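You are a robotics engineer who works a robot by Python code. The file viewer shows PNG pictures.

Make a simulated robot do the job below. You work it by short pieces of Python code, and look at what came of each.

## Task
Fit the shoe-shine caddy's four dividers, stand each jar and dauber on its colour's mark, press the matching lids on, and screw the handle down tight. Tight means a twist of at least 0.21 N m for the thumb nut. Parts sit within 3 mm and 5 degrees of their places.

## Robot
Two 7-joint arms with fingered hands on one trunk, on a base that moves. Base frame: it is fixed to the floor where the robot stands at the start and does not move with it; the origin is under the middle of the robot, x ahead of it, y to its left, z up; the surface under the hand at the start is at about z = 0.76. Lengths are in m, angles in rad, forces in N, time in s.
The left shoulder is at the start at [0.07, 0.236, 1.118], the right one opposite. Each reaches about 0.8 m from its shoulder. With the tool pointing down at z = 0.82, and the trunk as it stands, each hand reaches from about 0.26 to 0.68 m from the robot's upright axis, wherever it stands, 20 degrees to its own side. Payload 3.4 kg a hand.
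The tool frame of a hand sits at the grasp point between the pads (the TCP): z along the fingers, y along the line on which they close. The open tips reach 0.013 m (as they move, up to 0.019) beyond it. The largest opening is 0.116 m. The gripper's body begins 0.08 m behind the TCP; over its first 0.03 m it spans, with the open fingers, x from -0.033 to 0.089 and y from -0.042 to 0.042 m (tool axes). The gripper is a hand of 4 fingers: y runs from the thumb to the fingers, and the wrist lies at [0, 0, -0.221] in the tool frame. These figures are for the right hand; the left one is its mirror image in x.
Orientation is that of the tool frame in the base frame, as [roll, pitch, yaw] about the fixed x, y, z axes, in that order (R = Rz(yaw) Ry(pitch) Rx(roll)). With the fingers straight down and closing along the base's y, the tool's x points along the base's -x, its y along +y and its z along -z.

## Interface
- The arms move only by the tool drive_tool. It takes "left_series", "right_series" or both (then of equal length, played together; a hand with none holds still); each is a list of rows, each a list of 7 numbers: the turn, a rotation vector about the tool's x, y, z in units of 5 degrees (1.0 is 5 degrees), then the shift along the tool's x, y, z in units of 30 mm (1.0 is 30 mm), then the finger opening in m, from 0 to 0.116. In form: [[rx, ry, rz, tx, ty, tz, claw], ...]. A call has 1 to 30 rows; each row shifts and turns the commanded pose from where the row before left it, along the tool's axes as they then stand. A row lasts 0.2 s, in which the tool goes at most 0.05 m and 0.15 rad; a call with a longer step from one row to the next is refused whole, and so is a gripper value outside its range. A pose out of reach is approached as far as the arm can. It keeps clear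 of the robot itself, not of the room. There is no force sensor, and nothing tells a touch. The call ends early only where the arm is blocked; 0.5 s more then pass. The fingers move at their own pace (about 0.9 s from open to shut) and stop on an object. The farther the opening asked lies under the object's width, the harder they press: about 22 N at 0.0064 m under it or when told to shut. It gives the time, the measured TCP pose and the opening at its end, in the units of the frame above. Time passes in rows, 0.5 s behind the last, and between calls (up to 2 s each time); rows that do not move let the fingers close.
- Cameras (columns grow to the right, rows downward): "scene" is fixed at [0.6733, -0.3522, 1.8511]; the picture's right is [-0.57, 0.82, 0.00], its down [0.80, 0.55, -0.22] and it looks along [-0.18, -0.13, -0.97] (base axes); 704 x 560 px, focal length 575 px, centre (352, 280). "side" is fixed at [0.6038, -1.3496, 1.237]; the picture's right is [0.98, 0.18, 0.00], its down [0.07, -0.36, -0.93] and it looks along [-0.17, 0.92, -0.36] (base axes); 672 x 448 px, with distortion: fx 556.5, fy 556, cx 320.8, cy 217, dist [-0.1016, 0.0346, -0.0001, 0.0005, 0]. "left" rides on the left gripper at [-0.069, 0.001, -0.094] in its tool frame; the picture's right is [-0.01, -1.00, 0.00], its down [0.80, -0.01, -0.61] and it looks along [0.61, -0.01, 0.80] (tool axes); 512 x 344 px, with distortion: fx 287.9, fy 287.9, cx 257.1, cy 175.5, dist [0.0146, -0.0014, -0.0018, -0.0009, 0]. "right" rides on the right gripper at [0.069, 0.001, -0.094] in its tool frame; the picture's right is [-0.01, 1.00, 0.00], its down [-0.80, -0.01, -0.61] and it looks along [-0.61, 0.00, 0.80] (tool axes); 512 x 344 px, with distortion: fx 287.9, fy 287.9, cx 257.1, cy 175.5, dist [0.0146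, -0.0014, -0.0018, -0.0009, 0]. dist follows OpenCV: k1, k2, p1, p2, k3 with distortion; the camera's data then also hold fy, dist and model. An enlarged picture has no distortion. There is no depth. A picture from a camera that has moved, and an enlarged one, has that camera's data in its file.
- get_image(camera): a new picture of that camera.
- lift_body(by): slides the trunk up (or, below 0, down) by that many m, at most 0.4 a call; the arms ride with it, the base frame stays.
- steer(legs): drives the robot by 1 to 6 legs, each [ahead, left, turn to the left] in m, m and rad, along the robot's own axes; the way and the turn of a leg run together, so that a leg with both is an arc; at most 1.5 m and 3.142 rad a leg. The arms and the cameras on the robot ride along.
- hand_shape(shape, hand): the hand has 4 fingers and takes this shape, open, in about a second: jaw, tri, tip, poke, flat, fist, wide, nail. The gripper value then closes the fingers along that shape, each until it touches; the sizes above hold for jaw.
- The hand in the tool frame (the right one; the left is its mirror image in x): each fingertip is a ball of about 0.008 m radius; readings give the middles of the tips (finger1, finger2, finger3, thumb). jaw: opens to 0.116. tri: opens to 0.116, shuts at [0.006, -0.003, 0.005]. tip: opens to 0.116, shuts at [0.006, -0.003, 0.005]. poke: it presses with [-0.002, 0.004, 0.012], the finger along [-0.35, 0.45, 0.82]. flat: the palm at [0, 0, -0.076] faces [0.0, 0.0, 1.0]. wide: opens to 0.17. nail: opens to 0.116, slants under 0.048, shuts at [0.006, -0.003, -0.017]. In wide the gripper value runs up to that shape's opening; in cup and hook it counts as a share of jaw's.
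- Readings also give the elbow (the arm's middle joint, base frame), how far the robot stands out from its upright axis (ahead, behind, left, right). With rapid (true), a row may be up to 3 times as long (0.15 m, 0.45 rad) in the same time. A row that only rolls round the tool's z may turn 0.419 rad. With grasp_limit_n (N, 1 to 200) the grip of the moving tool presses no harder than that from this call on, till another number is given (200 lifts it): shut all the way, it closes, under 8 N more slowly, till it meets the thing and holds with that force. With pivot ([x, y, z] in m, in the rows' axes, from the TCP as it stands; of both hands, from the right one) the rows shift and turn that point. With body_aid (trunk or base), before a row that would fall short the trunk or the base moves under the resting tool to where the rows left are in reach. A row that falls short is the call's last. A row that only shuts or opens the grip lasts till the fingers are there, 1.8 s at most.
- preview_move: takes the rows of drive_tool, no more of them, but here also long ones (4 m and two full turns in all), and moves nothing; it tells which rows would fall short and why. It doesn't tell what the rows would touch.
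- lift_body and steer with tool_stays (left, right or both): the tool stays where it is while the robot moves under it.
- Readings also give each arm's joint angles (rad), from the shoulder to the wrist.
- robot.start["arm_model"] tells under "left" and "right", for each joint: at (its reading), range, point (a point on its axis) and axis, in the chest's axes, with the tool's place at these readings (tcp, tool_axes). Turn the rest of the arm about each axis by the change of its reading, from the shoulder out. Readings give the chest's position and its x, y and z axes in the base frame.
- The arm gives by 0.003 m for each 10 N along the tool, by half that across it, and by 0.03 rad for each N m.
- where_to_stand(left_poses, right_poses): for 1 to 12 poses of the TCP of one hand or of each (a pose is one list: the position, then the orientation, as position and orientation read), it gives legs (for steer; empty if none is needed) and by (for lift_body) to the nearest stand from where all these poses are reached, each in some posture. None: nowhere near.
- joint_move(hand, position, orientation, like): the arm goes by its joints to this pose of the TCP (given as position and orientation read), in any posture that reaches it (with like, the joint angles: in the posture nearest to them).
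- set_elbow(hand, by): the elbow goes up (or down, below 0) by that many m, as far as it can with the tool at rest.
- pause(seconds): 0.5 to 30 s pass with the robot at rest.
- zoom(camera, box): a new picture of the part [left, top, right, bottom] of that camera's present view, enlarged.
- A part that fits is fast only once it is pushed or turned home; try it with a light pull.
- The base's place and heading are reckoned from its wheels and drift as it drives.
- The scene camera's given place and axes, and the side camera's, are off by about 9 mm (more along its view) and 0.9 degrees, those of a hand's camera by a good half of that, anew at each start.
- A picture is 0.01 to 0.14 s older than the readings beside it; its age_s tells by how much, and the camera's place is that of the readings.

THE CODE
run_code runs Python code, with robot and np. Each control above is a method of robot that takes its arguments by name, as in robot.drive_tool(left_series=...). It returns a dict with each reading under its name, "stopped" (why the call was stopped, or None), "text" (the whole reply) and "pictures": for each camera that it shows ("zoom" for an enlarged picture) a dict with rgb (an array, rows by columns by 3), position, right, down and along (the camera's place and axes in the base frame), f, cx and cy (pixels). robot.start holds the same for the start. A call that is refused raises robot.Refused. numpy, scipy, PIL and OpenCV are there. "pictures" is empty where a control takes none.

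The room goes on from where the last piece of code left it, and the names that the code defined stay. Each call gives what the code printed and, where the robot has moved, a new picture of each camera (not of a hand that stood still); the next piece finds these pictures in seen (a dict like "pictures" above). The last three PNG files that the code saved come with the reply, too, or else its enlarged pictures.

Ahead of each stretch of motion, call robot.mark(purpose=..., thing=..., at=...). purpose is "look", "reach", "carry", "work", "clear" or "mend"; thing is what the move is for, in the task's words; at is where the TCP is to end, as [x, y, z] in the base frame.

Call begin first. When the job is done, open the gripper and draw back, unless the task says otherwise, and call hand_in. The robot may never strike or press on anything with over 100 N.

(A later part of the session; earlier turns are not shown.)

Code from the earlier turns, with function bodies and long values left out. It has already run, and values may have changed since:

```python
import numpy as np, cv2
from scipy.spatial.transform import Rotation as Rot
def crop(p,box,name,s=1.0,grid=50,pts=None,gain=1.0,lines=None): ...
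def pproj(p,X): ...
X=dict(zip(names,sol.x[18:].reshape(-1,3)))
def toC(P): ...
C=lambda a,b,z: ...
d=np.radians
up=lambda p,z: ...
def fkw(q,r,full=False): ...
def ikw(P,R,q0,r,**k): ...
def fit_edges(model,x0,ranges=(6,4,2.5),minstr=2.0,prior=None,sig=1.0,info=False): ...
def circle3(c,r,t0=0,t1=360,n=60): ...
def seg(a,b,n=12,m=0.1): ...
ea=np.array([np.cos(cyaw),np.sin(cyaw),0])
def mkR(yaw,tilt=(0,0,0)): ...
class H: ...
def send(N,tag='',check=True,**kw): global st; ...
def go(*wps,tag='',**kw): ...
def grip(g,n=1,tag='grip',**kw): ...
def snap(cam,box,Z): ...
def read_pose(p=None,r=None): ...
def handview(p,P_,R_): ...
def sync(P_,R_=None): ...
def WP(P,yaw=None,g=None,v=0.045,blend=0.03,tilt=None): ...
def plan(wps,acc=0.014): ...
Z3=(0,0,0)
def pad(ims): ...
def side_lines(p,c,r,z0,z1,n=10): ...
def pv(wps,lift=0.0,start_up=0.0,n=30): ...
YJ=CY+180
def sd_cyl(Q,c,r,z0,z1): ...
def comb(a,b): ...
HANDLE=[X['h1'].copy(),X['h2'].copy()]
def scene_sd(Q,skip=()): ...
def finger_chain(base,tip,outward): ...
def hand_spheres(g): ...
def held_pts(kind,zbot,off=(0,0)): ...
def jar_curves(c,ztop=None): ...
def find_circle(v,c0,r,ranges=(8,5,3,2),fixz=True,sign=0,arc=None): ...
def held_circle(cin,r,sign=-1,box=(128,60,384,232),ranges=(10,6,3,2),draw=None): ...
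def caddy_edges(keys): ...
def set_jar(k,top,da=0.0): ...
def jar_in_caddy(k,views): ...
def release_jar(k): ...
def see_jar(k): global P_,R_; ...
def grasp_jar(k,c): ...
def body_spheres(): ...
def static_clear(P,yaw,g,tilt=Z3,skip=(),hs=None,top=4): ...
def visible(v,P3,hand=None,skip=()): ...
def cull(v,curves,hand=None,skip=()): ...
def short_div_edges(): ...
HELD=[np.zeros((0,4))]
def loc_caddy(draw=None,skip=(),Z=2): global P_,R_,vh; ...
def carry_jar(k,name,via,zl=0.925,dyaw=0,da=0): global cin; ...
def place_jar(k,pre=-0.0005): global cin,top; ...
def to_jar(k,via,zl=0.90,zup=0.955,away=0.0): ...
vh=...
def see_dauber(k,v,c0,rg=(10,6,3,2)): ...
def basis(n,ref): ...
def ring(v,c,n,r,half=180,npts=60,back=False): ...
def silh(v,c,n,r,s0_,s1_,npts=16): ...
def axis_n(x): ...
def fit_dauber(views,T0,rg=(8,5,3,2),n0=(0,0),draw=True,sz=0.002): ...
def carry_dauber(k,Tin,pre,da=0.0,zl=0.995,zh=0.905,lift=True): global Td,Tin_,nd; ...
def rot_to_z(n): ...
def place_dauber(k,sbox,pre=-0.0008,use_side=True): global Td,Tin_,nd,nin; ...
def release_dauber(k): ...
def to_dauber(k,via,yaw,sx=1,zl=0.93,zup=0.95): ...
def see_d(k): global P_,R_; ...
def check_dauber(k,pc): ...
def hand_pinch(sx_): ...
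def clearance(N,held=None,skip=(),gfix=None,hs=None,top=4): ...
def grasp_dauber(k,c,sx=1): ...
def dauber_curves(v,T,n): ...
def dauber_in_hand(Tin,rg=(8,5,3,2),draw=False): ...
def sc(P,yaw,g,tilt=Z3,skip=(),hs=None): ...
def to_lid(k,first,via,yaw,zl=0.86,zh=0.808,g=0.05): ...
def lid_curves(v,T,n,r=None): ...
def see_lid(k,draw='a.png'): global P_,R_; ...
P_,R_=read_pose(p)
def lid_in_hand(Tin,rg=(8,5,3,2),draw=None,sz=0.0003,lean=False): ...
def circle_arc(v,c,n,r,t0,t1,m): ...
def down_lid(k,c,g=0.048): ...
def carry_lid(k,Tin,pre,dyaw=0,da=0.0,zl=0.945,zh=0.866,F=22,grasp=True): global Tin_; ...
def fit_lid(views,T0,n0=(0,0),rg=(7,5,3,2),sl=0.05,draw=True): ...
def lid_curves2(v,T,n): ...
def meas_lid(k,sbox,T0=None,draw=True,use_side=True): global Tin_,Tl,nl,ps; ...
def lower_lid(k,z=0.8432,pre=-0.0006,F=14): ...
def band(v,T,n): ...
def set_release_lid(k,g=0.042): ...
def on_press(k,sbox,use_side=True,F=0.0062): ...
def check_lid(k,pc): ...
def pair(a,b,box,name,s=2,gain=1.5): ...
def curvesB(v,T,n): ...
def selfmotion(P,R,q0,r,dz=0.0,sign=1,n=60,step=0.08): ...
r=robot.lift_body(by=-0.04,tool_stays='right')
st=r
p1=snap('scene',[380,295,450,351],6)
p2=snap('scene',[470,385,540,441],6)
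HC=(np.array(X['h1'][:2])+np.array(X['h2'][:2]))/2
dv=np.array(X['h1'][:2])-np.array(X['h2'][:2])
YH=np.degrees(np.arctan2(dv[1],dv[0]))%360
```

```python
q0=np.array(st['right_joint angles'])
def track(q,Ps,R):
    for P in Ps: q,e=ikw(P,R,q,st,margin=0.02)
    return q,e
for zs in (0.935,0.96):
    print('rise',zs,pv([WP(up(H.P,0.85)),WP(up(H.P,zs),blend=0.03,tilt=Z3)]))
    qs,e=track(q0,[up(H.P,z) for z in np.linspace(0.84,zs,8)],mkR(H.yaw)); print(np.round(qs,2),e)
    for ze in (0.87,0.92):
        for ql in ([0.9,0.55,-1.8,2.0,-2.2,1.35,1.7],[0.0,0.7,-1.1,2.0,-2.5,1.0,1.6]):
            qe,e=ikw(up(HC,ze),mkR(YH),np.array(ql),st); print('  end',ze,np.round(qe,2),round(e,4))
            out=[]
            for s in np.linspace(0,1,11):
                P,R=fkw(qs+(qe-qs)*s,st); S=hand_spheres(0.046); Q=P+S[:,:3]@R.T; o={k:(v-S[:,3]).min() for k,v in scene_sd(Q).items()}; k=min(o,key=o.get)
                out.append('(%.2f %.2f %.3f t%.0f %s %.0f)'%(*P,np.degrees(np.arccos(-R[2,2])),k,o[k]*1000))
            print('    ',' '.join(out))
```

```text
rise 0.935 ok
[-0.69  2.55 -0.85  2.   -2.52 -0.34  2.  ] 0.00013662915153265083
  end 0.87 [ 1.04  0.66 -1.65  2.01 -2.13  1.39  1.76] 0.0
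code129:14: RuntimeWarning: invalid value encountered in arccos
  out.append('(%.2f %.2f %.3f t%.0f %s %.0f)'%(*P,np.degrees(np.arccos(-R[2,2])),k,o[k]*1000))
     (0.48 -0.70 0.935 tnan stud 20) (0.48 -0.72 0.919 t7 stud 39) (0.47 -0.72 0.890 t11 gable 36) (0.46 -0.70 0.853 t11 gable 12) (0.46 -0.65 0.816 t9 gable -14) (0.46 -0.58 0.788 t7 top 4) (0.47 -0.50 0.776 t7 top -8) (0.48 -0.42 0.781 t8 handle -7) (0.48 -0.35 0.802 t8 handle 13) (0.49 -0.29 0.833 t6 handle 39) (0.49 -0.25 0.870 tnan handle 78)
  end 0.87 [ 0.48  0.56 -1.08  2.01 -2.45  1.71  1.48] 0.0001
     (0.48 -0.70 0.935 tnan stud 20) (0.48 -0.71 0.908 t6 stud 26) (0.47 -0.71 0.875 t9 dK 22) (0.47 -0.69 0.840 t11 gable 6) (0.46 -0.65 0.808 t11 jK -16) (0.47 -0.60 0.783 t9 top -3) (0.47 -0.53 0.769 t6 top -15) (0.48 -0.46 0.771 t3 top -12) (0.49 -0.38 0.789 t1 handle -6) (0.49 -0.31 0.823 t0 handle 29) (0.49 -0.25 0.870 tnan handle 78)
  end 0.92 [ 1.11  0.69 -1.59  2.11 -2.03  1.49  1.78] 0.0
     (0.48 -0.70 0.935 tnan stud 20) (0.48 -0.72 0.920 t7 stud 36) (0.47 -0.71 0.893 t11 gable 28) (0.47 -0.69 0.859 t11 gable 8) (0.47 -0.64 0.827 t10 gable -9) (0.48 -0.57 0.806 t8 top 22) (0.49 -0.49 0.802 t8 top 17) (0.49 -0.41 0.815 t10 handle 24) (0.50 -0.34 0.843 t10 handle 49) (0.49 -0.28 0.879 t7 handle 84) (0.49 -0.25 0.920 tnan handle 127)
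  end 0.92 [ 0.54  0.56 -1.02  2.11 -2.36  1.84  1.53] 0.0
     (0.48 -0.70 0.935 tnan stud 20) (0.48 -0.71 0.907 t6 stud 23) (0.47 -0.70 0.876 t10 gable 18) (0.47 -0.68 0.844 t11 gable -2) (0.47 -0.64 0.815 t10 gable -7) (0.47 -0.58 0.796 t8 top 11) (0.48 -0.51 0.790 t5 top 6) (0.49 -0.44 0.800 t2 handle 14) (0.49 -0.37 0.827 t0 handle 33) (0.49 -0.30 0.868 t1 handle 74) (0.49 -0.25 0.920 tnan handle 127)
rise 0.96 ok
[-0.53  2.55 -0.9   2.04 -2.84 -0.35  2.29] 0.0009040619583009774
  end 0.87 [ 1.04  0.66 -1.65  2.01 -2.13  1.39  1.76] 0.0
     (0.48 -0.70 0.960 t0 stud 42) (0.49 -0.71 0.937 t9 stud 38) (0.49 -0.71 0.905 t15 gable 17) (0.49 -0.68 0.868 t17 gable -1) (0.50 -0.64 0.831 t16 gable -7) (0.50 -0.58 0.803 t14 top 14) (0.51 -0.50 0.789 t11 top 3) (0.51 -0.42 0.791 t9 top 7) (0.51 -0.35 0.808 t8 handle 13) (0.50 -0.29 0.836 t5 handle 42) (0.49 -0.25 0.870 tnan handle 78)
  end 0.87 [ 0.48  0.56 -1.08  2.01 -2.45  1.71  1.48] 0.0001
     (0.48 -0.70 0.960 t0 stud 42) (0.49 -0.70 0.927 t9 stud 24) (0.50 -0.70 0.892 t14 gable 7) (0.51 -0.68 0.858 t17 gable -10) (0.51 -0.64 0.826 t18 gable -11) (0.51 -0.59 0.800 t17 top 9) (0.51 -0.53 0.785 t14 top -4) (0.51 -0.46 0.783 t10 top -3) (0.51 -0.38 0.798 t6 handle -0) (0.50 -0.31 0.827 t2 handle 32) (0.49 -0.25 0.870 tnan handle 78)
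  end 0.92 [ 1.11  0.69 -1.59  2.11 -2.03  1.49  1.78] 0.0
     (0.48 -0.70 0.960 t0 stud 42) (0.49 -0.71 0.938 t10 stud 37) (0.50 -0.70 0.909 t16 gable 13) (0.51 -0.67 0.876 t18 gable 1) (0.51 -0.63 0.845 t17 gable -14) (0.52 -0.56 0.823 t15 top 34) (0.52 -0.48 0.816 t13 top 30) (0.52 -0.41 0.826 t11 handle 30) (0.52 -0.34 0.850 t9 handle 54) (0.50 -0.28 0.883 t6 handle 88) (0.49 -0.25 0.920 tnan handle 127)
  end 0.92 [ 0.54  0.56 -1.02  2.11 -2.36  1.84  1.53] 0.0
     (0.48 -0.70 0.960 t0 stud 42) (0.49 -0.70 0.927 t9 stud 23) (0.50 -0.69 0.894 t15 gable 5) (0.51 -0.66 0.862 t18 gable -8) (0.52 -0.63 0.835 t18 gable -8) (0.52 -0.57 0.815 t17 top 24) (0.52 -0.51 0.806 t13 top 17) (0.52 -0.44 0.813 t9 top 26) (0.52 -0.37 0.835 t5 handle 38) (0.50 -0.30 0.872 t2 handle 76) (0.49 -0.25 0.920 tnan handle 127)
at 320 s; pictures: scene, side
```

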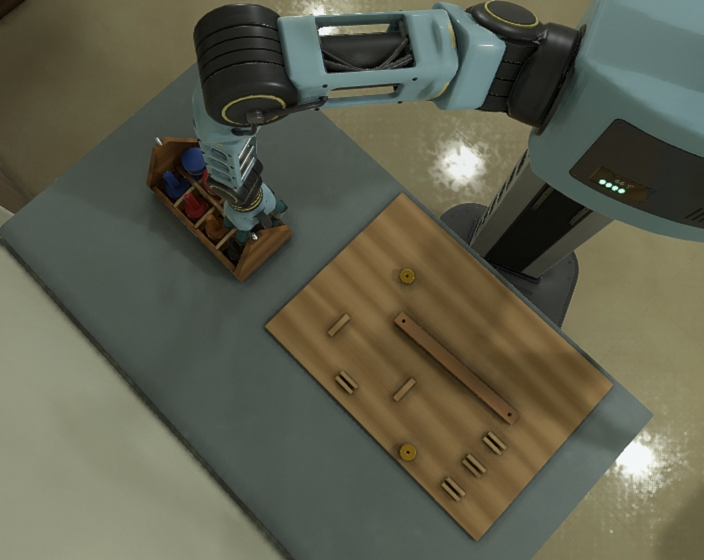

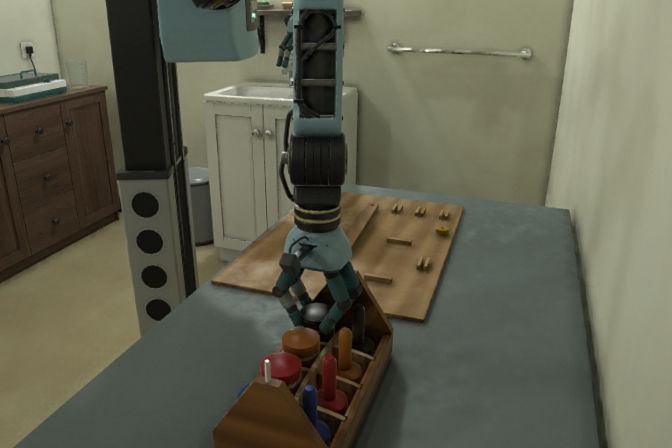

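```python
head=[WP(up(H.P,0.85)),WP(up(H.P,0.935),blend=0.03,tilt=Z3)]; tail=[WP(up(HC,0.85),YH,tilt=Z3),WP(up(HC,0.783))]
A3=lambda *a:np.array(a)
cands={
 'wide1':[WP(A3(0.58,-0.64,0.935),blend=0.07),WP(A3(0.62,-0.45,0.90),blend=0.1)],
 'wide2':[WP(A3(0.56,-0.70,0.935),blend=0.07),WP(A3(0.65,-0.50,0.91),blend=0.1)],
 'wide3':[WP(A3(0.57,-0.62,0.925),blend=0.07),WP(A3(0.59,-0.45,0.85),blend=0.1)],
 'back1':[WP(C(0.12,-0.07,0.93),blend=0.03),WP(A3(0.39,-0.57,0.875),blend=0.06),WP(A3(0.38,-0.45,0.83),blend=0.06)],
 'back2':[WP(C(0.12,-0.07,0.93),blend=0.03),WP(A3(0.43,-0.58,0.85),blend=0.06),WP(A3(0.45,-0.45,0.82),blend=0.06)],
}
for ang in (0,45,90,135,180,225,270,315):
    t=d(20)*np.array([np.cos(d(ang)),np.sin(d(ang)),0])
    cands['tilt%d'%ang]=[WP(A3(0.50,-0.60,0.935),tilt=t,blend=0.05),WP(A3(0.50,-0.42,0.89),tilt=t*0.5,blend=0.08)]
for k,w in cands.items(): print(k,pv(head+w+tail)[:130])
```

```text
wide1 at [  0.55   -0.655   0.934 256.813]: row 6, 7, 8, 9, 10, 11, 12, 13, 14, 19, 20 (row 6: joint 2, 5 at its end (1 is at the should
wide2 at [  0.574  -0.668   0.931 256.813]: row 7, 8, 9, 10, 11, 12, 13, 14, 16, 20, 21 (row 7: joint 2, 5 at its end (1 is at the shoul
wide3 at [  0.538  -0.647   0.928 256.813]: row 6, 7, 8, 9, 10, 11, 12, 13, 14, 19, 20 (row 6: joint 2, 5 at its end (1 is at the should
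back1 ok
back2 at [  0.447  -0.471   0.827 256.982]: row 12, 13, 14, 15, 16, 17, 18, 19, 20, 21 (row 12: joint 1 at its end (1 is at the shoulder
tilt0 at [  0.499  -0.447   0.897 257.088]: row 11, 12, 13, 17, 18, 19 (row 11: joint 2, 5 at its end (1 is at the shoulder); short by 0
tilt45 at [  0.498  -0.594   0.931 256.813]: row 7, 8, 9, 10, 11, 12, 13, 14, 15, 16 (row 7: joint 2, 5 at its end (1 is at the shoulder)
tilt90 at [  0.488  -0.657   0.935 256.813]: row 5, 6, 7, 8, 11, 16, 17, 18, 19 (row 5: joint 2, 5 at its end (1 is at the shoulder); sho
tilt135 at [  0.488  -0.657   0.935 256.813]: row 5, 6, 7, 8, 10, 18, 19 (row 5: joint 2, 5 at its end (1 is at the shoulder); short by 0.
tilt180 at [  0.488  -0.657   0.935 256.813]: row 5, 6, 7, 8, 9, 10, 11, 13 (row 5: joint 2, 5 at its end (1 is at the shoulder); short by
tilt225 at [  0.496  -0.368   0.878 258.626]: row 13, 14, 15, 16, 17, 18, 19 (row 13: joint 1, 2 at its end (1 is at the shoulder); short 
tilt270 ok
tilt315 at [  0.493  -0.328   0.868 259.909]: row 14, 15, 16, 17, 18, 19 (row 14: joint 1, 2 at its end (1 is at the shoulder); short by 0
at 320 s; pictures: scene, side
```

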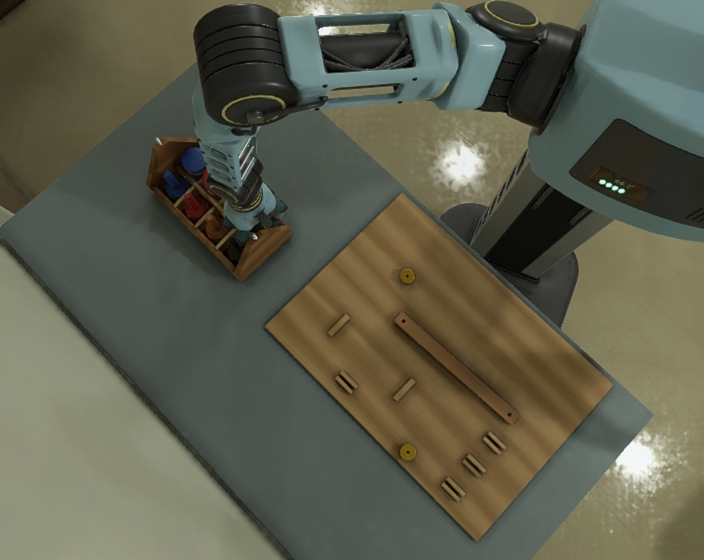

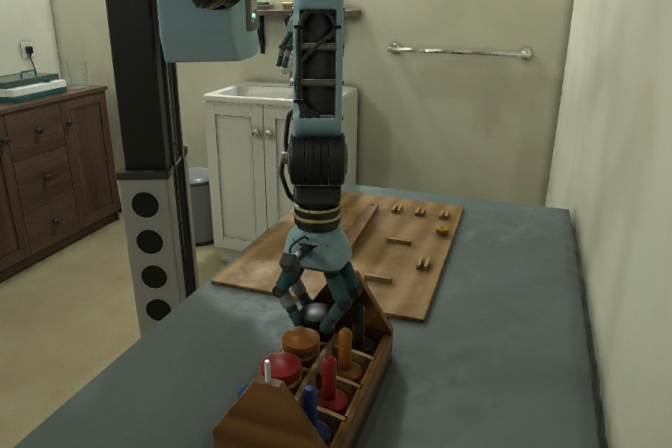

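```python
later=[WP(up(HC,0.86),blend=0.03),WP(A3(0.53,-0.50,0.95),blend=0.08),WP(C(0,0,0.95),YJ),WP(C(0,0,0.895))]
for x1,z1,x2,z2 in [(0.39,0.875,0.38,0.83),(0.39,0.885,0.38,0.85),(0.40,0.89,0.40,0.85),(0.38,0.88,0.36,0.84),(0.37,0.88,0.38,0.85),(0.41,0.89,0.42,0.86),(0.39,0.90,0.40,0.87)]:
    w=[WP(C(0.12,-0.07,0.93),blend=0.03),WP(A3(x1,-0.57,z1),blend=0.06),WP(A3(x2,-0.45,z2),blend=0.06)]
    print(x1,z1,x2,z2,pv(head+w+tail)[:120],'|',pv(head+w+tail+later)[:100])
```

```text
0.39 0.875 0.38 0.83 ok | ok
0.39 0.885 0.38 0.85 ok | ok
0.4 0.89 0.4 0.85 ok | ok
0.38 0.88 0.36 0.84 ok | ok
0.37 0.88 0.38 0.85 ok | ok
0.41 0.89 0.42 0.86 at [  0.438  -0.398   0.857 258.312]: row 14, 15, 16, 17, 18, 19, 20, 21 (row 14: joint 1, 2 at its end (1 is at the sho | at [  0.456  -0.343   0.855 259.866]: row 12, 13, 14, 15, 16, 17, 18, 19 (row 12: joint 1, 2 at its 
0.39 0.9 0.4 0.87 ok | ok
at 320 s; pictures: scene, side
```

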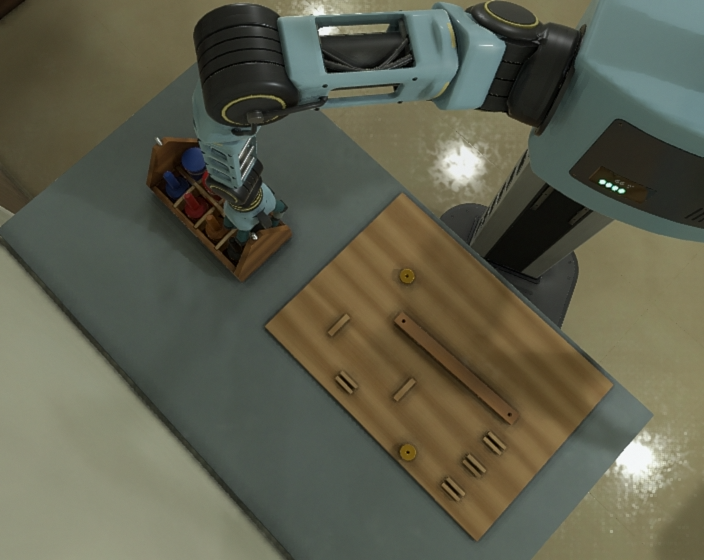

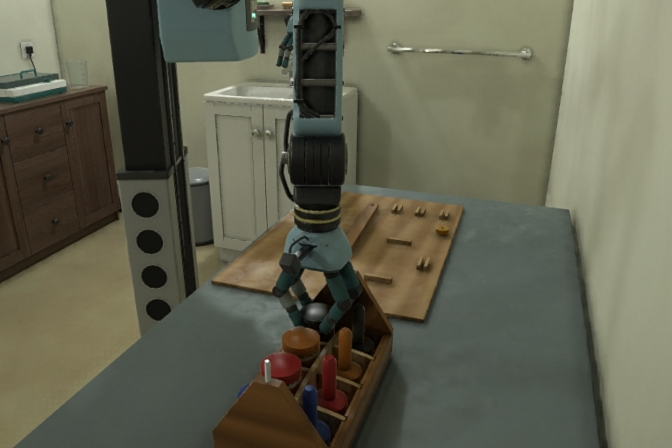

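```python
set_release_lid('K',g=0.042)
robot.mark(purpose='reach',thing='handle',at=[float(HC[0]),float(HC[1]),0.783])
wps=[WP(up(H.P,0.85)-ea*0.0005,v=0.012,blend=0.004),WP(up(H.P,0.935)-ea*0.004,blend=0.03,tilt=Z3),WP(C(0.12,-0.07,0.93),blend=0.03,v=0.035),WP(A3(0.385,-0.57,0.885),blend=0.06,v=0.035),WP(A3(0.38,-0.45,0.855),blend=0.06,v=0.035),WP(up(HC,0.85),YH,blend=0.03),WP(up(HC,0.808),v=0.025)]
N=plan(wps); m=clearance(N,top=5); assert m>0.0005
send(N,'pre handle')
pc=snap('scene',[190,175,307,268],6); Ls=check_lid('K',pc)+check_lid('O',pc)+check_dauber('K',pc); crop(pc,[0,0,pc['rgb'].shape[1],pc['rgb'].shape[0]],'b.png',s=1.3,gain=1.4,lines=Ls)
```

```text
set t=321.5 stopped None read-cmd mm [ 1.6  1.2 -0. ] dyaw -0.06 tilt [-0.3   0.22] w 0.0289 q [-1.033, 2.267, -0.534, 1.78, -2.489, -0.155, 1.957]
open t=322.7 stopped None read-cmd mm [ 2.5 -0.2 -1.2] dyaw -0.06 tilt [-0.3   0.22] w 0.0419 q [-1.038, 2.265, -0.531, 1.778, -2.489, -0.155, 1.957]
clearance mm: hand-JK 1.4 (z 0.836), hand-stud 3.8 (z 0.829), hand-dK 4.1 (z 0.829), hand-gable 4.2 (z 0.829), hand-longdiv 6.5 (z 0.829)
pre handle t=328.4 stopped None read-cmd mm [ 1.2  0.6 -3.1] dyaw -0.20 tilt [-0.06 -0.03] w 0.0415 q [0.38, 0.511, -1.084, 1.834, -2.571, 1.564, 1.403]
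lid K off mark mm [0.1 0.2] (84, 110, 0.46)
lid O off mark mm [-1.4  0.1] (109, 110, 0.33)
dauber K off mark mm [-0.4 -1.2] (114, 132, 0.54)
at 328 s; pictures: scene, right, side, b.png
```

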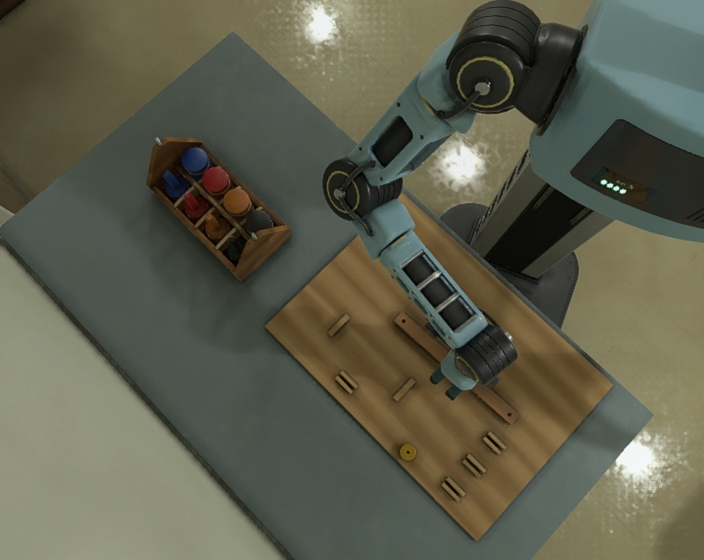

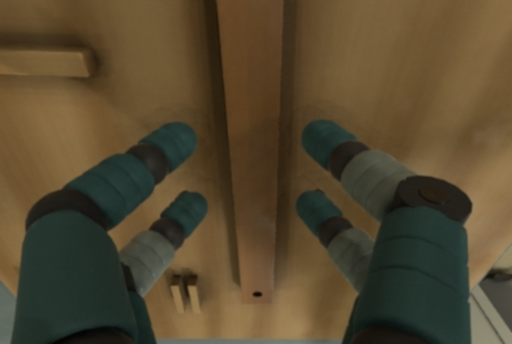

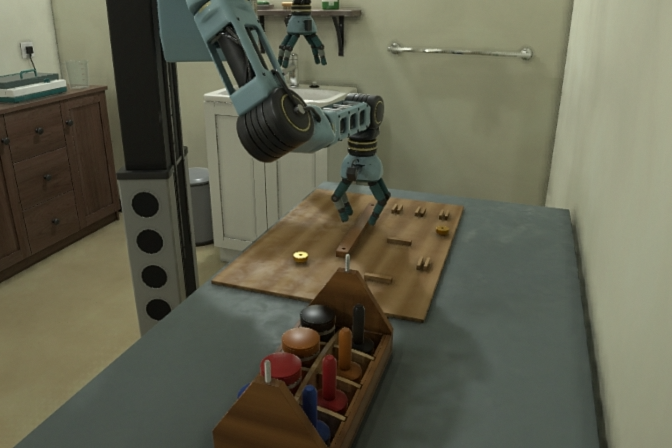

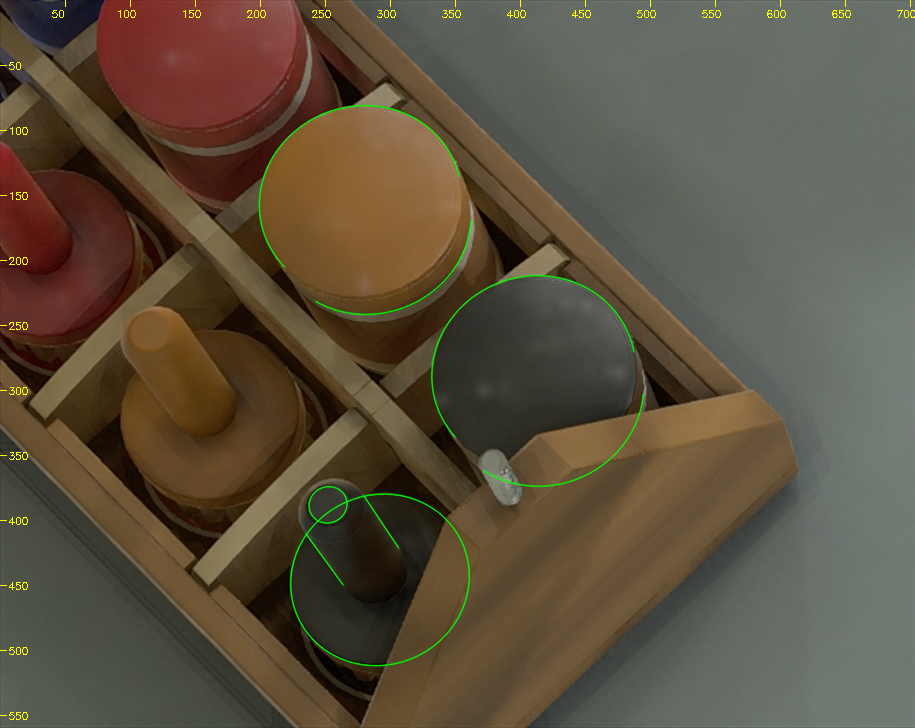

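```python
print(st['right_elbow'])
HW,HH,HLn,HS_=0.012,0.013,0.141,0.127
def handle_local(sel):
    L={}
    for s,nm in((1,'p'),(-1,'m')):
        L['top'+nm]=lambda x0,x1,s=s:seg(A3(x0,s*HW,0),A3(x1,s*HW,0),40,0)
    return L
def hcurves(v,P,R,parts):
    """handle pose: P = middle of its top, R columns = along, across, up"""
    out=[]; f=lambda Q:P+np.array(Q)@R.T; w=R.T@(np.array(v['position'])-P)
    for pt in parts:
        if pt[0]=='edge':
            for s in(1,-1): out.append(f(seg(A3(pt[1],s*HW,0),A3(pt[2],s*HW,0),30,0)))
        if pt[0]=='hole': out.append(f(circle3(A3(pt[1]*HS_,0,0),0.0036,n=30)))
        if pt[0]=='end': out.append(f(seg(A3(pt[1]*HLn,-HW+0.001,0),A3(pt[1]*HLn,HW-0.001,0),12,0)))
        if pt[0]=='endlow': out.append(f(seg(A3(pt[1]*HLn,-HW+0.001,-HH),A3(pt[1]*HLn,HW-0.001,-HH),12,0)))
        if pt[0]=='low':
            s=np.sign(w[1]); out.append(f(seg(A3(pt[1],s*HW,-HH),A3(pt[2],s*HW,-HH),30,0)))
    return out
def hpose(x): return x[:3],Rot.from_euler('ZYX',x[3:6]).as_matrix()
def fit_handle(vp,x0,rg=(7,5,3,2),sig=(9,9,9,9,9,9)):
    x0=np.array(x0,float); mdl=lambda x:[(v,c_) for v,parts in vp for c_ in hcurves(v,*hpose(x),parts)]
    x,stt=fit_edges(mdl,x0,rg,prior=lambda x:(x-x0)/np.array(sig)); return x,stt
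ph=snap('right',[128,0,384,344],2); P_,R_=read_pose(ph); v=handview(ph,P_,R_)
parts=[('edge',-0.11,-0.035),('edge',-0.035,0.05),('hole',-1),('end',-1)]
x0=np.r_[HC,0.7812,d(YH),0,0]
xh,stt=fit_handle([(v,parts)],x0,sig=(9,9,0.0002,9,0.0005,0.001)); print(np.round((xh[:3]-x0[:3])*1000,1),np.degrees(xh[3:]-x0[3:]),stt)
crop(v,[100,0,412,688],'a.png',s=1.4,gain=1.4,lines=[pproj(v,c_) for c_ in hcurves(v,*hpose(xh),parts)])
print('tool yaw read',np.degrees(np.arctan2(R_[1,0],R_[0,0]))%360)
```

```text
[0.385, -0.5339, 1.0536]
[-0.  -0.6  0.4] [ 0.0126 -0.0004 -0.0004] (162, 162, 0.19)
tool yaw read 262.38058069292106
at 328 s; pictures: a.png
```

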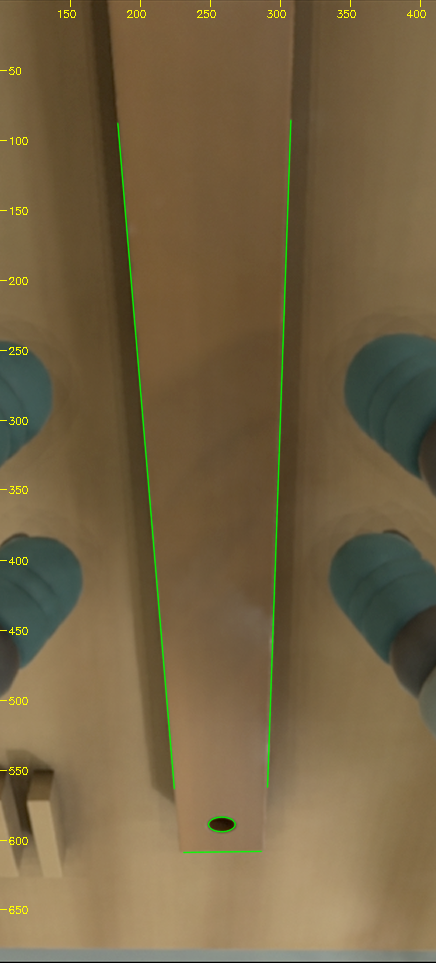

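```python
sync(P_); N=plan([WP(up(xh[:2],0.798),H.yaw+0.2,v=0.012,blend=0.003),WP(up(xh[:2],0.7826),g=0.036,v=0.012)]); clearance(N); send(N,'down'); print(st['right_position'])
r=grip(0.0,tag='close',grasp_limit_n=18); print(r['right_fingertips'])
robot.mark(purpose='carry',thing='handle',at=[float(v) for v in C(0,0,0.8985)])
go(WP(H.P+[0,0,0.015],v=0.012),tag='lift')
def handle_in_hand(x0=None,draw='a.png'):
    ph=snap('right',[128,0,384,344],2); P0,R0=read_pose(ph); v=handview(ph,P0,R0); yw=np.arctan2(R0[1,0],R0[0,0])
    parts=[('edge',-0.11,-0.035),('edge',-0.008,0.008),('edge',0.03,0.055),('hole',-1),('end',-1)]
    x,stt=fit_handle([(v,parts)],np.r_[P0,yw,0,0],sig=(9,9,0.002,9,0.03,0.01)); P,R=hpose(x)
    print('in tool mm',np.round(R0.T@(P-P0)*1000,1),'dyaw %.2f pitch %.2f roll %.2f'%(np.degrees(x[3]-yw),np.degrees(x[4]),np.degrees(x[5])),stt)
    if draw: crop(v,[100,0,412,688],draw,s=1.4,gain=1.4,lines=[pproj(v,c_) for c_ in hcurves(v,P,R,parts)])
    return R0.T@(P-P0),R0.T@R,stt
Pin,Rin,stt=handle_in_hand()
```

```text
clearance mm: hand-top 1.6 (z 0.783), hand-handle 5.9 (z 0.783), hand-n2 108.0 (z 0.783), hand-n1 126.5 (z 0.783)
down t=329.5 stopped None read-cmd mm [ 0.6 -0.8  0.3] dyaw -0.40 tilt [-0.17 -0.01] w 0.0356 q [0.365, 0.501, -1.101, 1.773, -2.592, 1.503, 1.389]
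[0.4883, -0.2506, 0.7829]
close t=330.8 stopped None read-cmd mm [ 0.7 -0.9  0.1] dyaw -0.40 tilt [-0.17 -0.01] w 0.022 q [0.365, 0.501, -1.101, 1.773, -2.592, 1.503, 1.389]
[[0.0185, 0.017, 0.0044], [-0.0192, 0.0165, 0.0038], [-0.0178, -0.0172, 0.004], [0.0176, -0.0169, 0.0042]]
lift t=331.6 stopped None read-cmd mm [ 0.3 -1.4 -0.7] dyaw -0.40 tilt [-0.08 -0.14] w 0.022 q [0.374, 0.513, -1.091, 1.822, -2.58, 1.543, 1.401]
in tool mm [-5.7  0.2  2.3] dyaw -0.41 pitch -0.74 roll 0.72 (216, 222, 0.25)
at 332 s; pictures: scene, right, side, a.png
```

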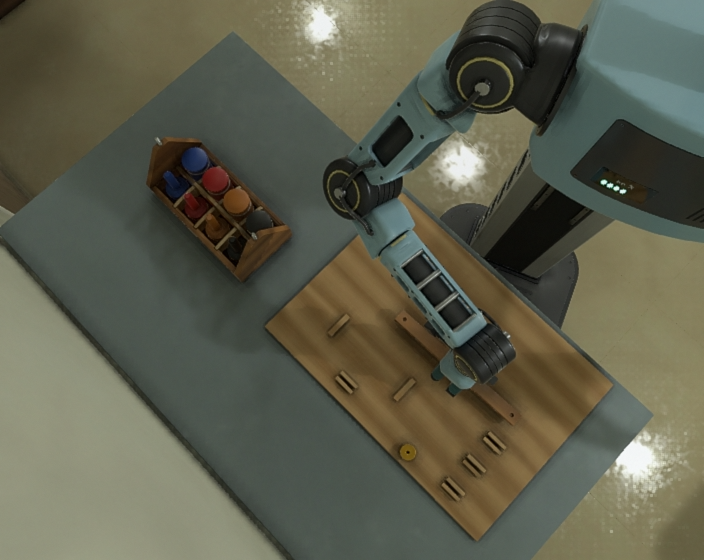

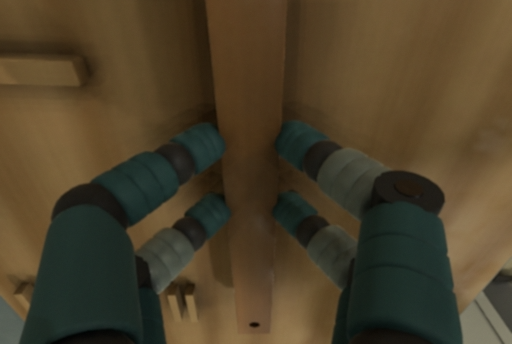

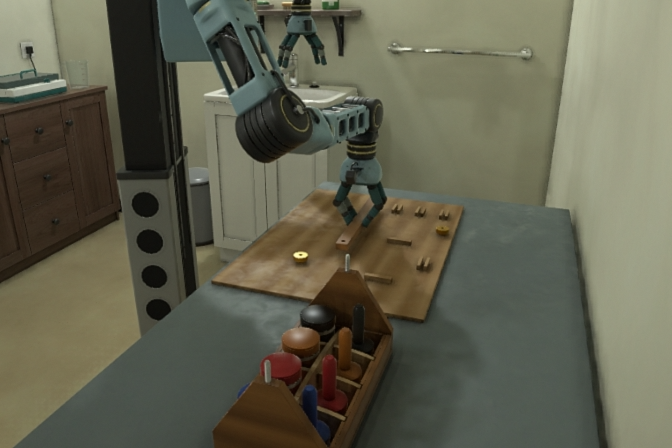

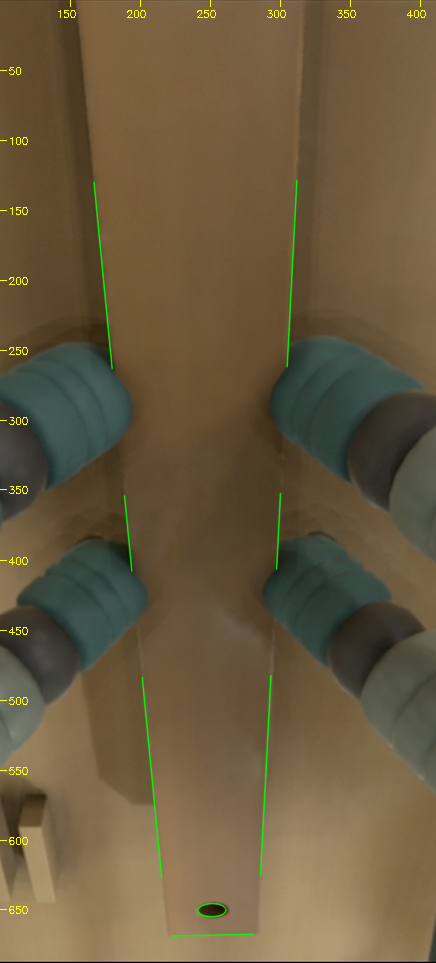

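```python
ph=snap('right',[128,0,384,344],2); P_,R_=read_pose(ph); v=handview(ph,P_,R_); yw=np.arctan2(R_[1,0],R_[0,0])
p1=snap('scene',[380,295,450,351],6); p2=snap('scene',[470,385,540,441],6); p3=snap('side',[320,215,390,262],6)
HP=[('edge',-0.11,-0.035),('edge',-0.008,0.008),('edge',0.03,0.055),('hole',-1),('end',-1)]
vp=[(v,HP),(p1,[('hole',1),('edge',0.1,0.138),('end',1)]),(p2,[('hole',-1),('edge',-0.138,-0.1)]),(p3,[('hole',1),('end',1),('endlow',1)])]
xh,stt=fit_handle(vp,np.r_[P_-[0,0,0.001],yw,0,0],sig=(9,9,0.003,9,0.03,0.01)); P,R=hpose(xh)
Pin=R_.T@(P-P_); Rin=R_.T@R
print('in tool mm',np.round(Pin*1000,1),'dyaw %.2f pitch %.2f roll %.2f'%(np.degrees(xh[3]-yw),np.degrees(xh[4]),np.degrees(xh[5])),stt)
for (vv,parts),nm in zip(vp[1:],('a.png','b.png','c.png')): crop(vv,[0,0,vv['rgb'].shape[1],vv['rgb'].shape[0]],nm,s=1.0,gain=1.4,grid=100,lines=[pproj(vv,c_) for c_ in hcurves(vv,P,R,parts)])
```

```text
in tool mm [-2.3  0.4  1.5] dyaw -0.45 pitch -0.39 roll 1.54 (412, 468, 0.5)
at 332 s; pictures: a.png, b.png, c.png
```

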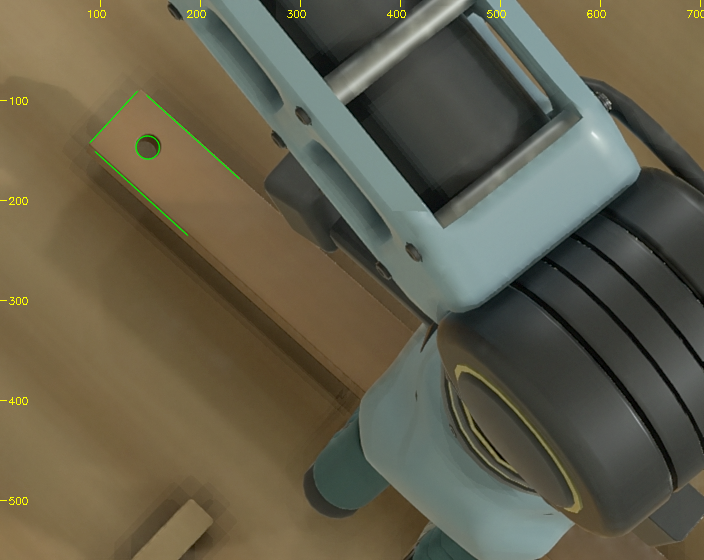

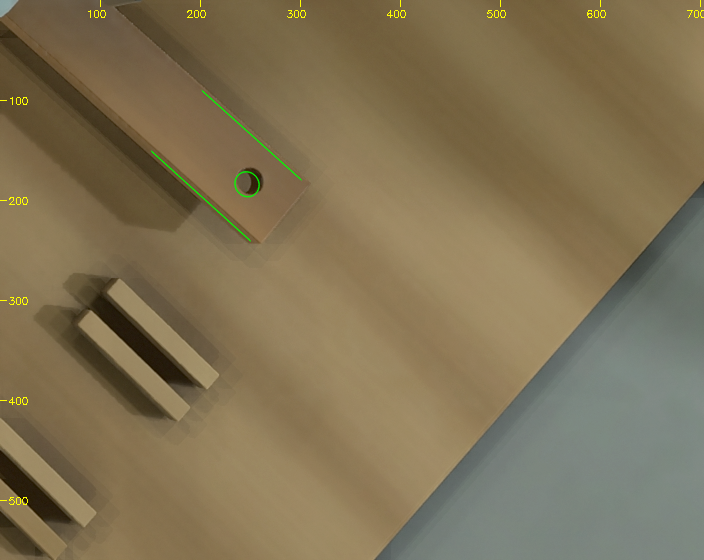

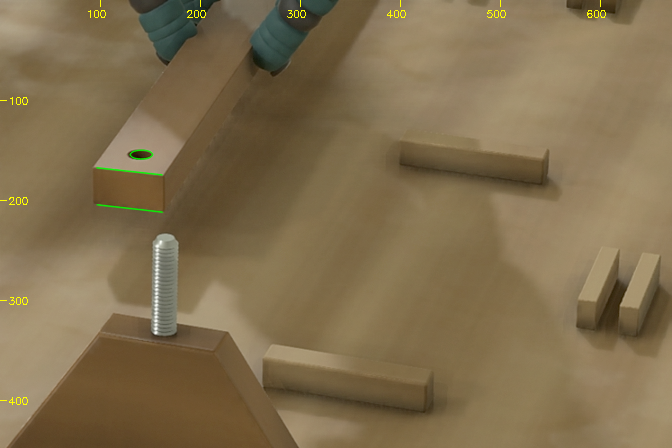

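```python
HANDLE0=[np.array(h,float).copy() for h in HANDLE]
for i in range(2): HANDLE[i]=np.array(HANDLE0[i])+[0,2,0]
hp=np.array([[x,y,z,0] for x in np.linspace(-0.143,0.141,30) for y in(-0.012,0,0.012) for z in(0.0015,0.0145)])
tgt=C(-0.0005,0,0.932)
N=plan([WP(up(H.P,0.85),blend=0.04),WP(A3(0.53,-0.47,0.955),blend=0.1),WP(up(tgt,0.96),YJ+0.45,blend=0.02),WP(tgt,v=0.015)])
m=clearance(N,hp,gfix=0.02); assert m>0.005
HELD[0]=np.array([[x,0,0.008,0.0135] for x in np.arange(-0.14,0.145,0.008)])
send(N,'carry'); print(st['right_elbow'])
loc_caddy(draw='a.png')
pF=snap('scene',[135,115,205,171],6); pN=snap('scene',[220,205,290,261],6); pS=snap('side',[235,325,305,385],6); pS2=snap('side',[310,230,380,277],6)
crop(pF,[0,0,pF['rgb'].shape[1],pF['rgb'].shape[0]],'b.png',s=1.0,gain=1.4); crop(pS,[0,0,pS['rgb'].shape[1],pS['rgb'].shape[0]],'c.png',s=1.4,gain=1.4)
```

```text
clearance mm: held-stud 8.9 (z 0.932), hand-top 20.5 (z 0.801), held-gable 32.6 (z 0.932), hand-stud 36.6 (z 0.958)
carry t=336.0 stopped None read-cmd mm [-0.8  0.5  0.4] dyaw 0.27 tilt [-0.07 -0.08] w 0.022 q [0.377, 1.993, -1.267, 1.642, -1.073, 0.759, -0.112]
[0.2852, -0.7094, 1.3623]
locate (142, 148, 0.26) vs read mm [0.1 0.4 1.1] | true-cmd mm [-0.7 -0.1  1.9] dyaw 0.20 tilt [-0.11 -0.14]
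at 336 s; pictures: scene, right, side, a.png, b.png, c.png
```

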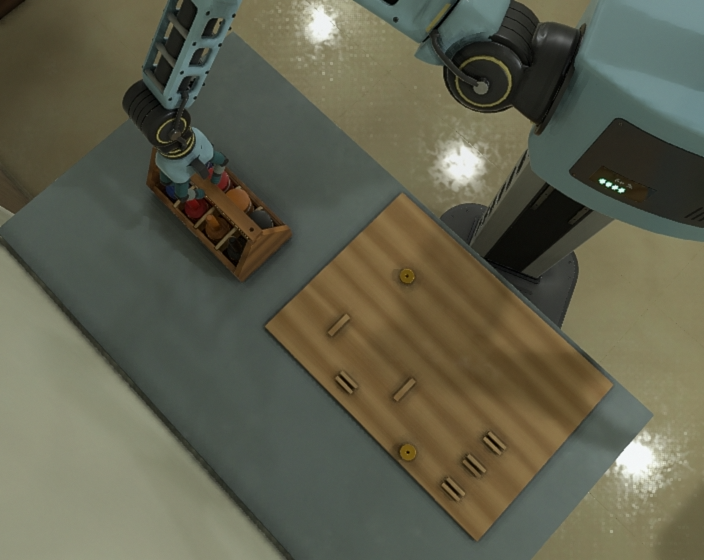

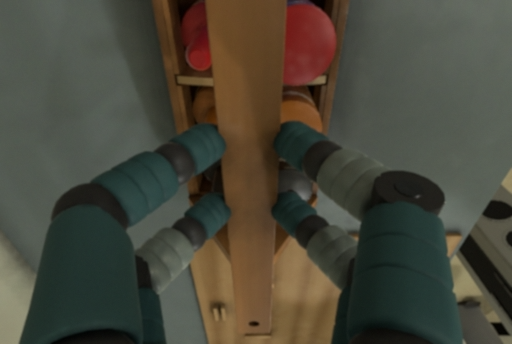

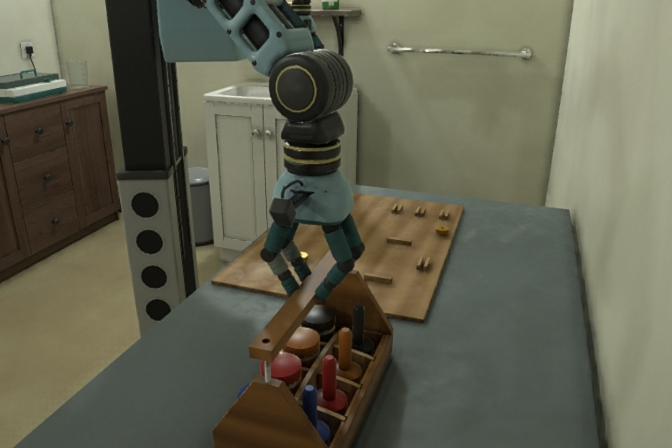

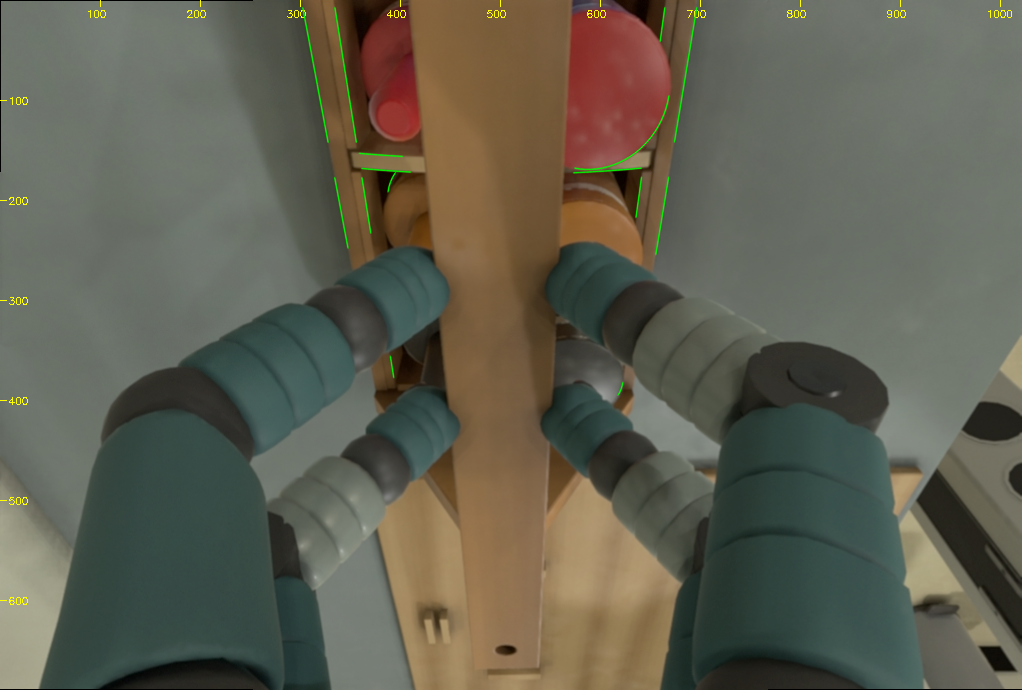

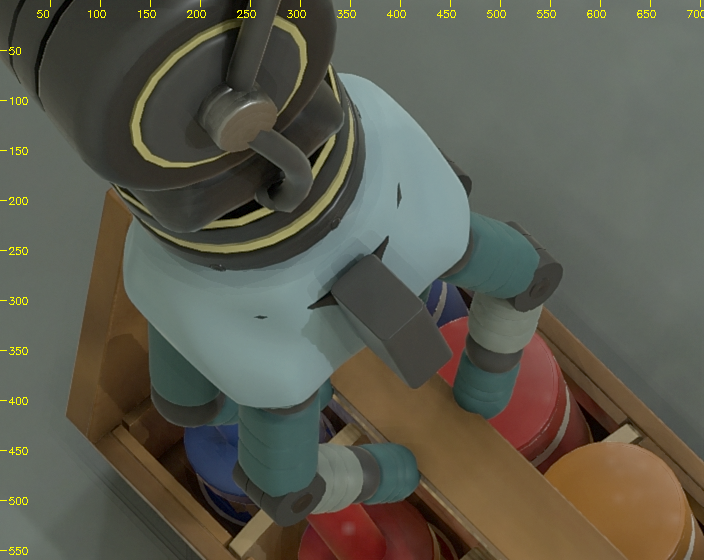

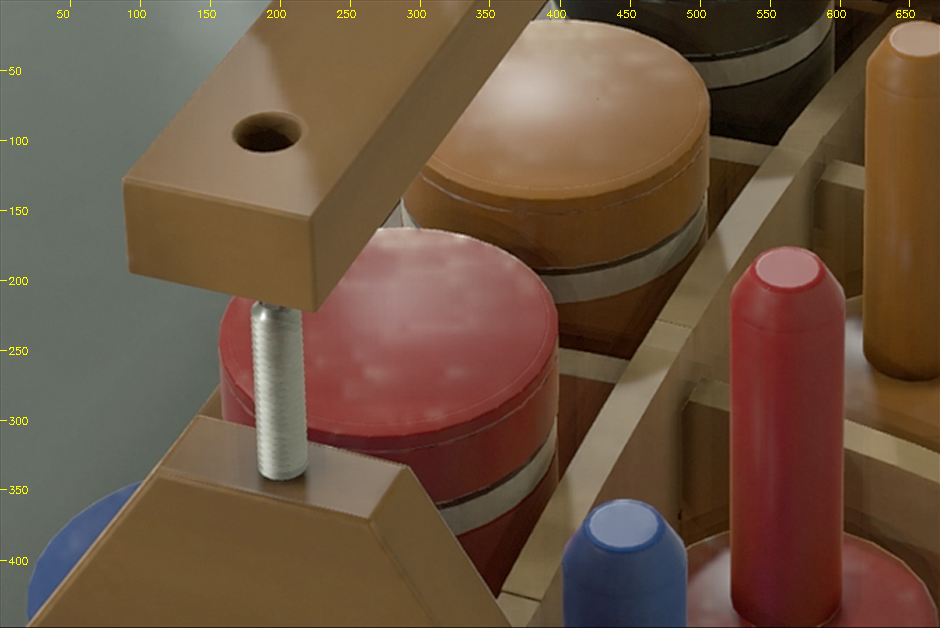

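```python
RH=0.004
def hcurves(v,P,R,parts):
    out=[]; f=lambda Q:P+np.array(Q)@R.T; w=R.T@(np.array(v['position'])-P); sv=np.sign(w[1])
    for pt in parts:
        if pt[0]=='edge':
            for s in(1,-1): out.append(f(seg(A3(pt[1],s*HW,0),A3(pt[2],s*HW,0),30,0)))
        if pt[0]=='faredge': out.append(f(seg(A3(pt[1],-sv*HW,0),A3(pt[2],-sv*HW,0),30,0)))
        if pt[0]=='hole': out.append(f(circle3(A3(pt[1]*HS_,0,0),RH,n=30)))
        if pt[0]=='end': out.append(f(seg(A3(pt[1]*HLn,-HW+0.001,0),A3(pt[1]*HLn,HW-0.001,0),12,0)))
        if pt[0]=='endlow': out.append(f(seg(A3(pt[1]*HLn,-HW+0.001,-HH),A3(pt[1]*HLn,HW-0.001,-HH),12,0)))
        if pt[0]=='endside': out.append(f(seg(A3(pt[1]*HLn,-sv*HW,-0.001),A3(pt[1]*HLn,-sv*HW,-HH+0.001),10,0)))
        if pt[0]=='low': out.append(f(seg(A3(pt[1],sv*HW,-HH),A3(pt[2],sv*HW,-HH),30,0)))
    return out
SN=np.array(X['sN'][:2]); SF=np.array(X['sF'][:2])
def meas_handle(x0=None,draw=True,new=True):
    global pN,pS,xh,Pin,Rin
    if new: loc_caddy(); pN=snap('scene',[220,205,290,261],6); pS=snap('side',[235,325,305,385],6)
    if x0 is None:
        P=P_+R_@Pin; x0=np.r_[P,Rot.from_matrix(R_@Rin).as_euler('ZYX')]
    vp=[(vh,HP),(pN,[('hole',-1),('faredge',-0.135,-0.07),('low',-0.135,-0.07),('end',-1)]),(pS,[('hole',1),('end',1),('endlow',1),('endside',1),('faredge',0.105,0.139),('low',0.09,0.139)])]
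    xh,stt=fit_handle(vp,x0,rg=(9,6,4,2.5),sig=(9,9,9,9,0.03,0.03)); P,R=hpose(xh); Pin=R_.T@(P-P_); Rin=R_.T@R
    bN=P+R@A3(-HS_,0,-HH); bF=P+R@A3(HS_,0,-HH)
    print('hole bottoms - studs (a,b mm; z): near',np.round((toC(bN)-toC(up(SN,0)))*1000,2),'far',np.round((toC(bF)-toC(up(SF,0)))*1000,2),'pitch %.2f roll %.2f'%tuple(np.degrees(xh[4:])),'in tool',np.round(Pin*1000,1),stt)
    if draw:
        for (vv,parts),nm,S in zip(vp[1:],('a.png','b.png'),(SN,SF)):
            crop(vv,[0,0,vv['rgb'].shape[1],vv['rgb'].shape[0]],nm,s=1.4,gain=1.4,grid=100,lines=[pproj(vv,c_) for c_ in hcurves(vv,P,R,parts)+side_lines(vv,up(S,0.885),0.003,0.885,0.905,8)])
    return P,R
P,R=meas_handle(new=False); P,R=meas_handle(new=False)
```

```text
hole bottoms - studs (a,b mm; z): near [  0.13  -0.77 918.29] far [  0.27   0.24 918.75] pitch -0.10 roll 1.56 in tool [-1.6  0.2  2.4] (439, 448, 0.44)
hole bottoms - studs (a,b mm; z): near [  0.13  -0.77 918.29] far [  0.27   0.24 918.75] pitch -0.10 roll 1.56 in tool [-1.6  0.2  2.4] (439, 448, 0.44)
at 336 s; pictures: a.png, b.png
```

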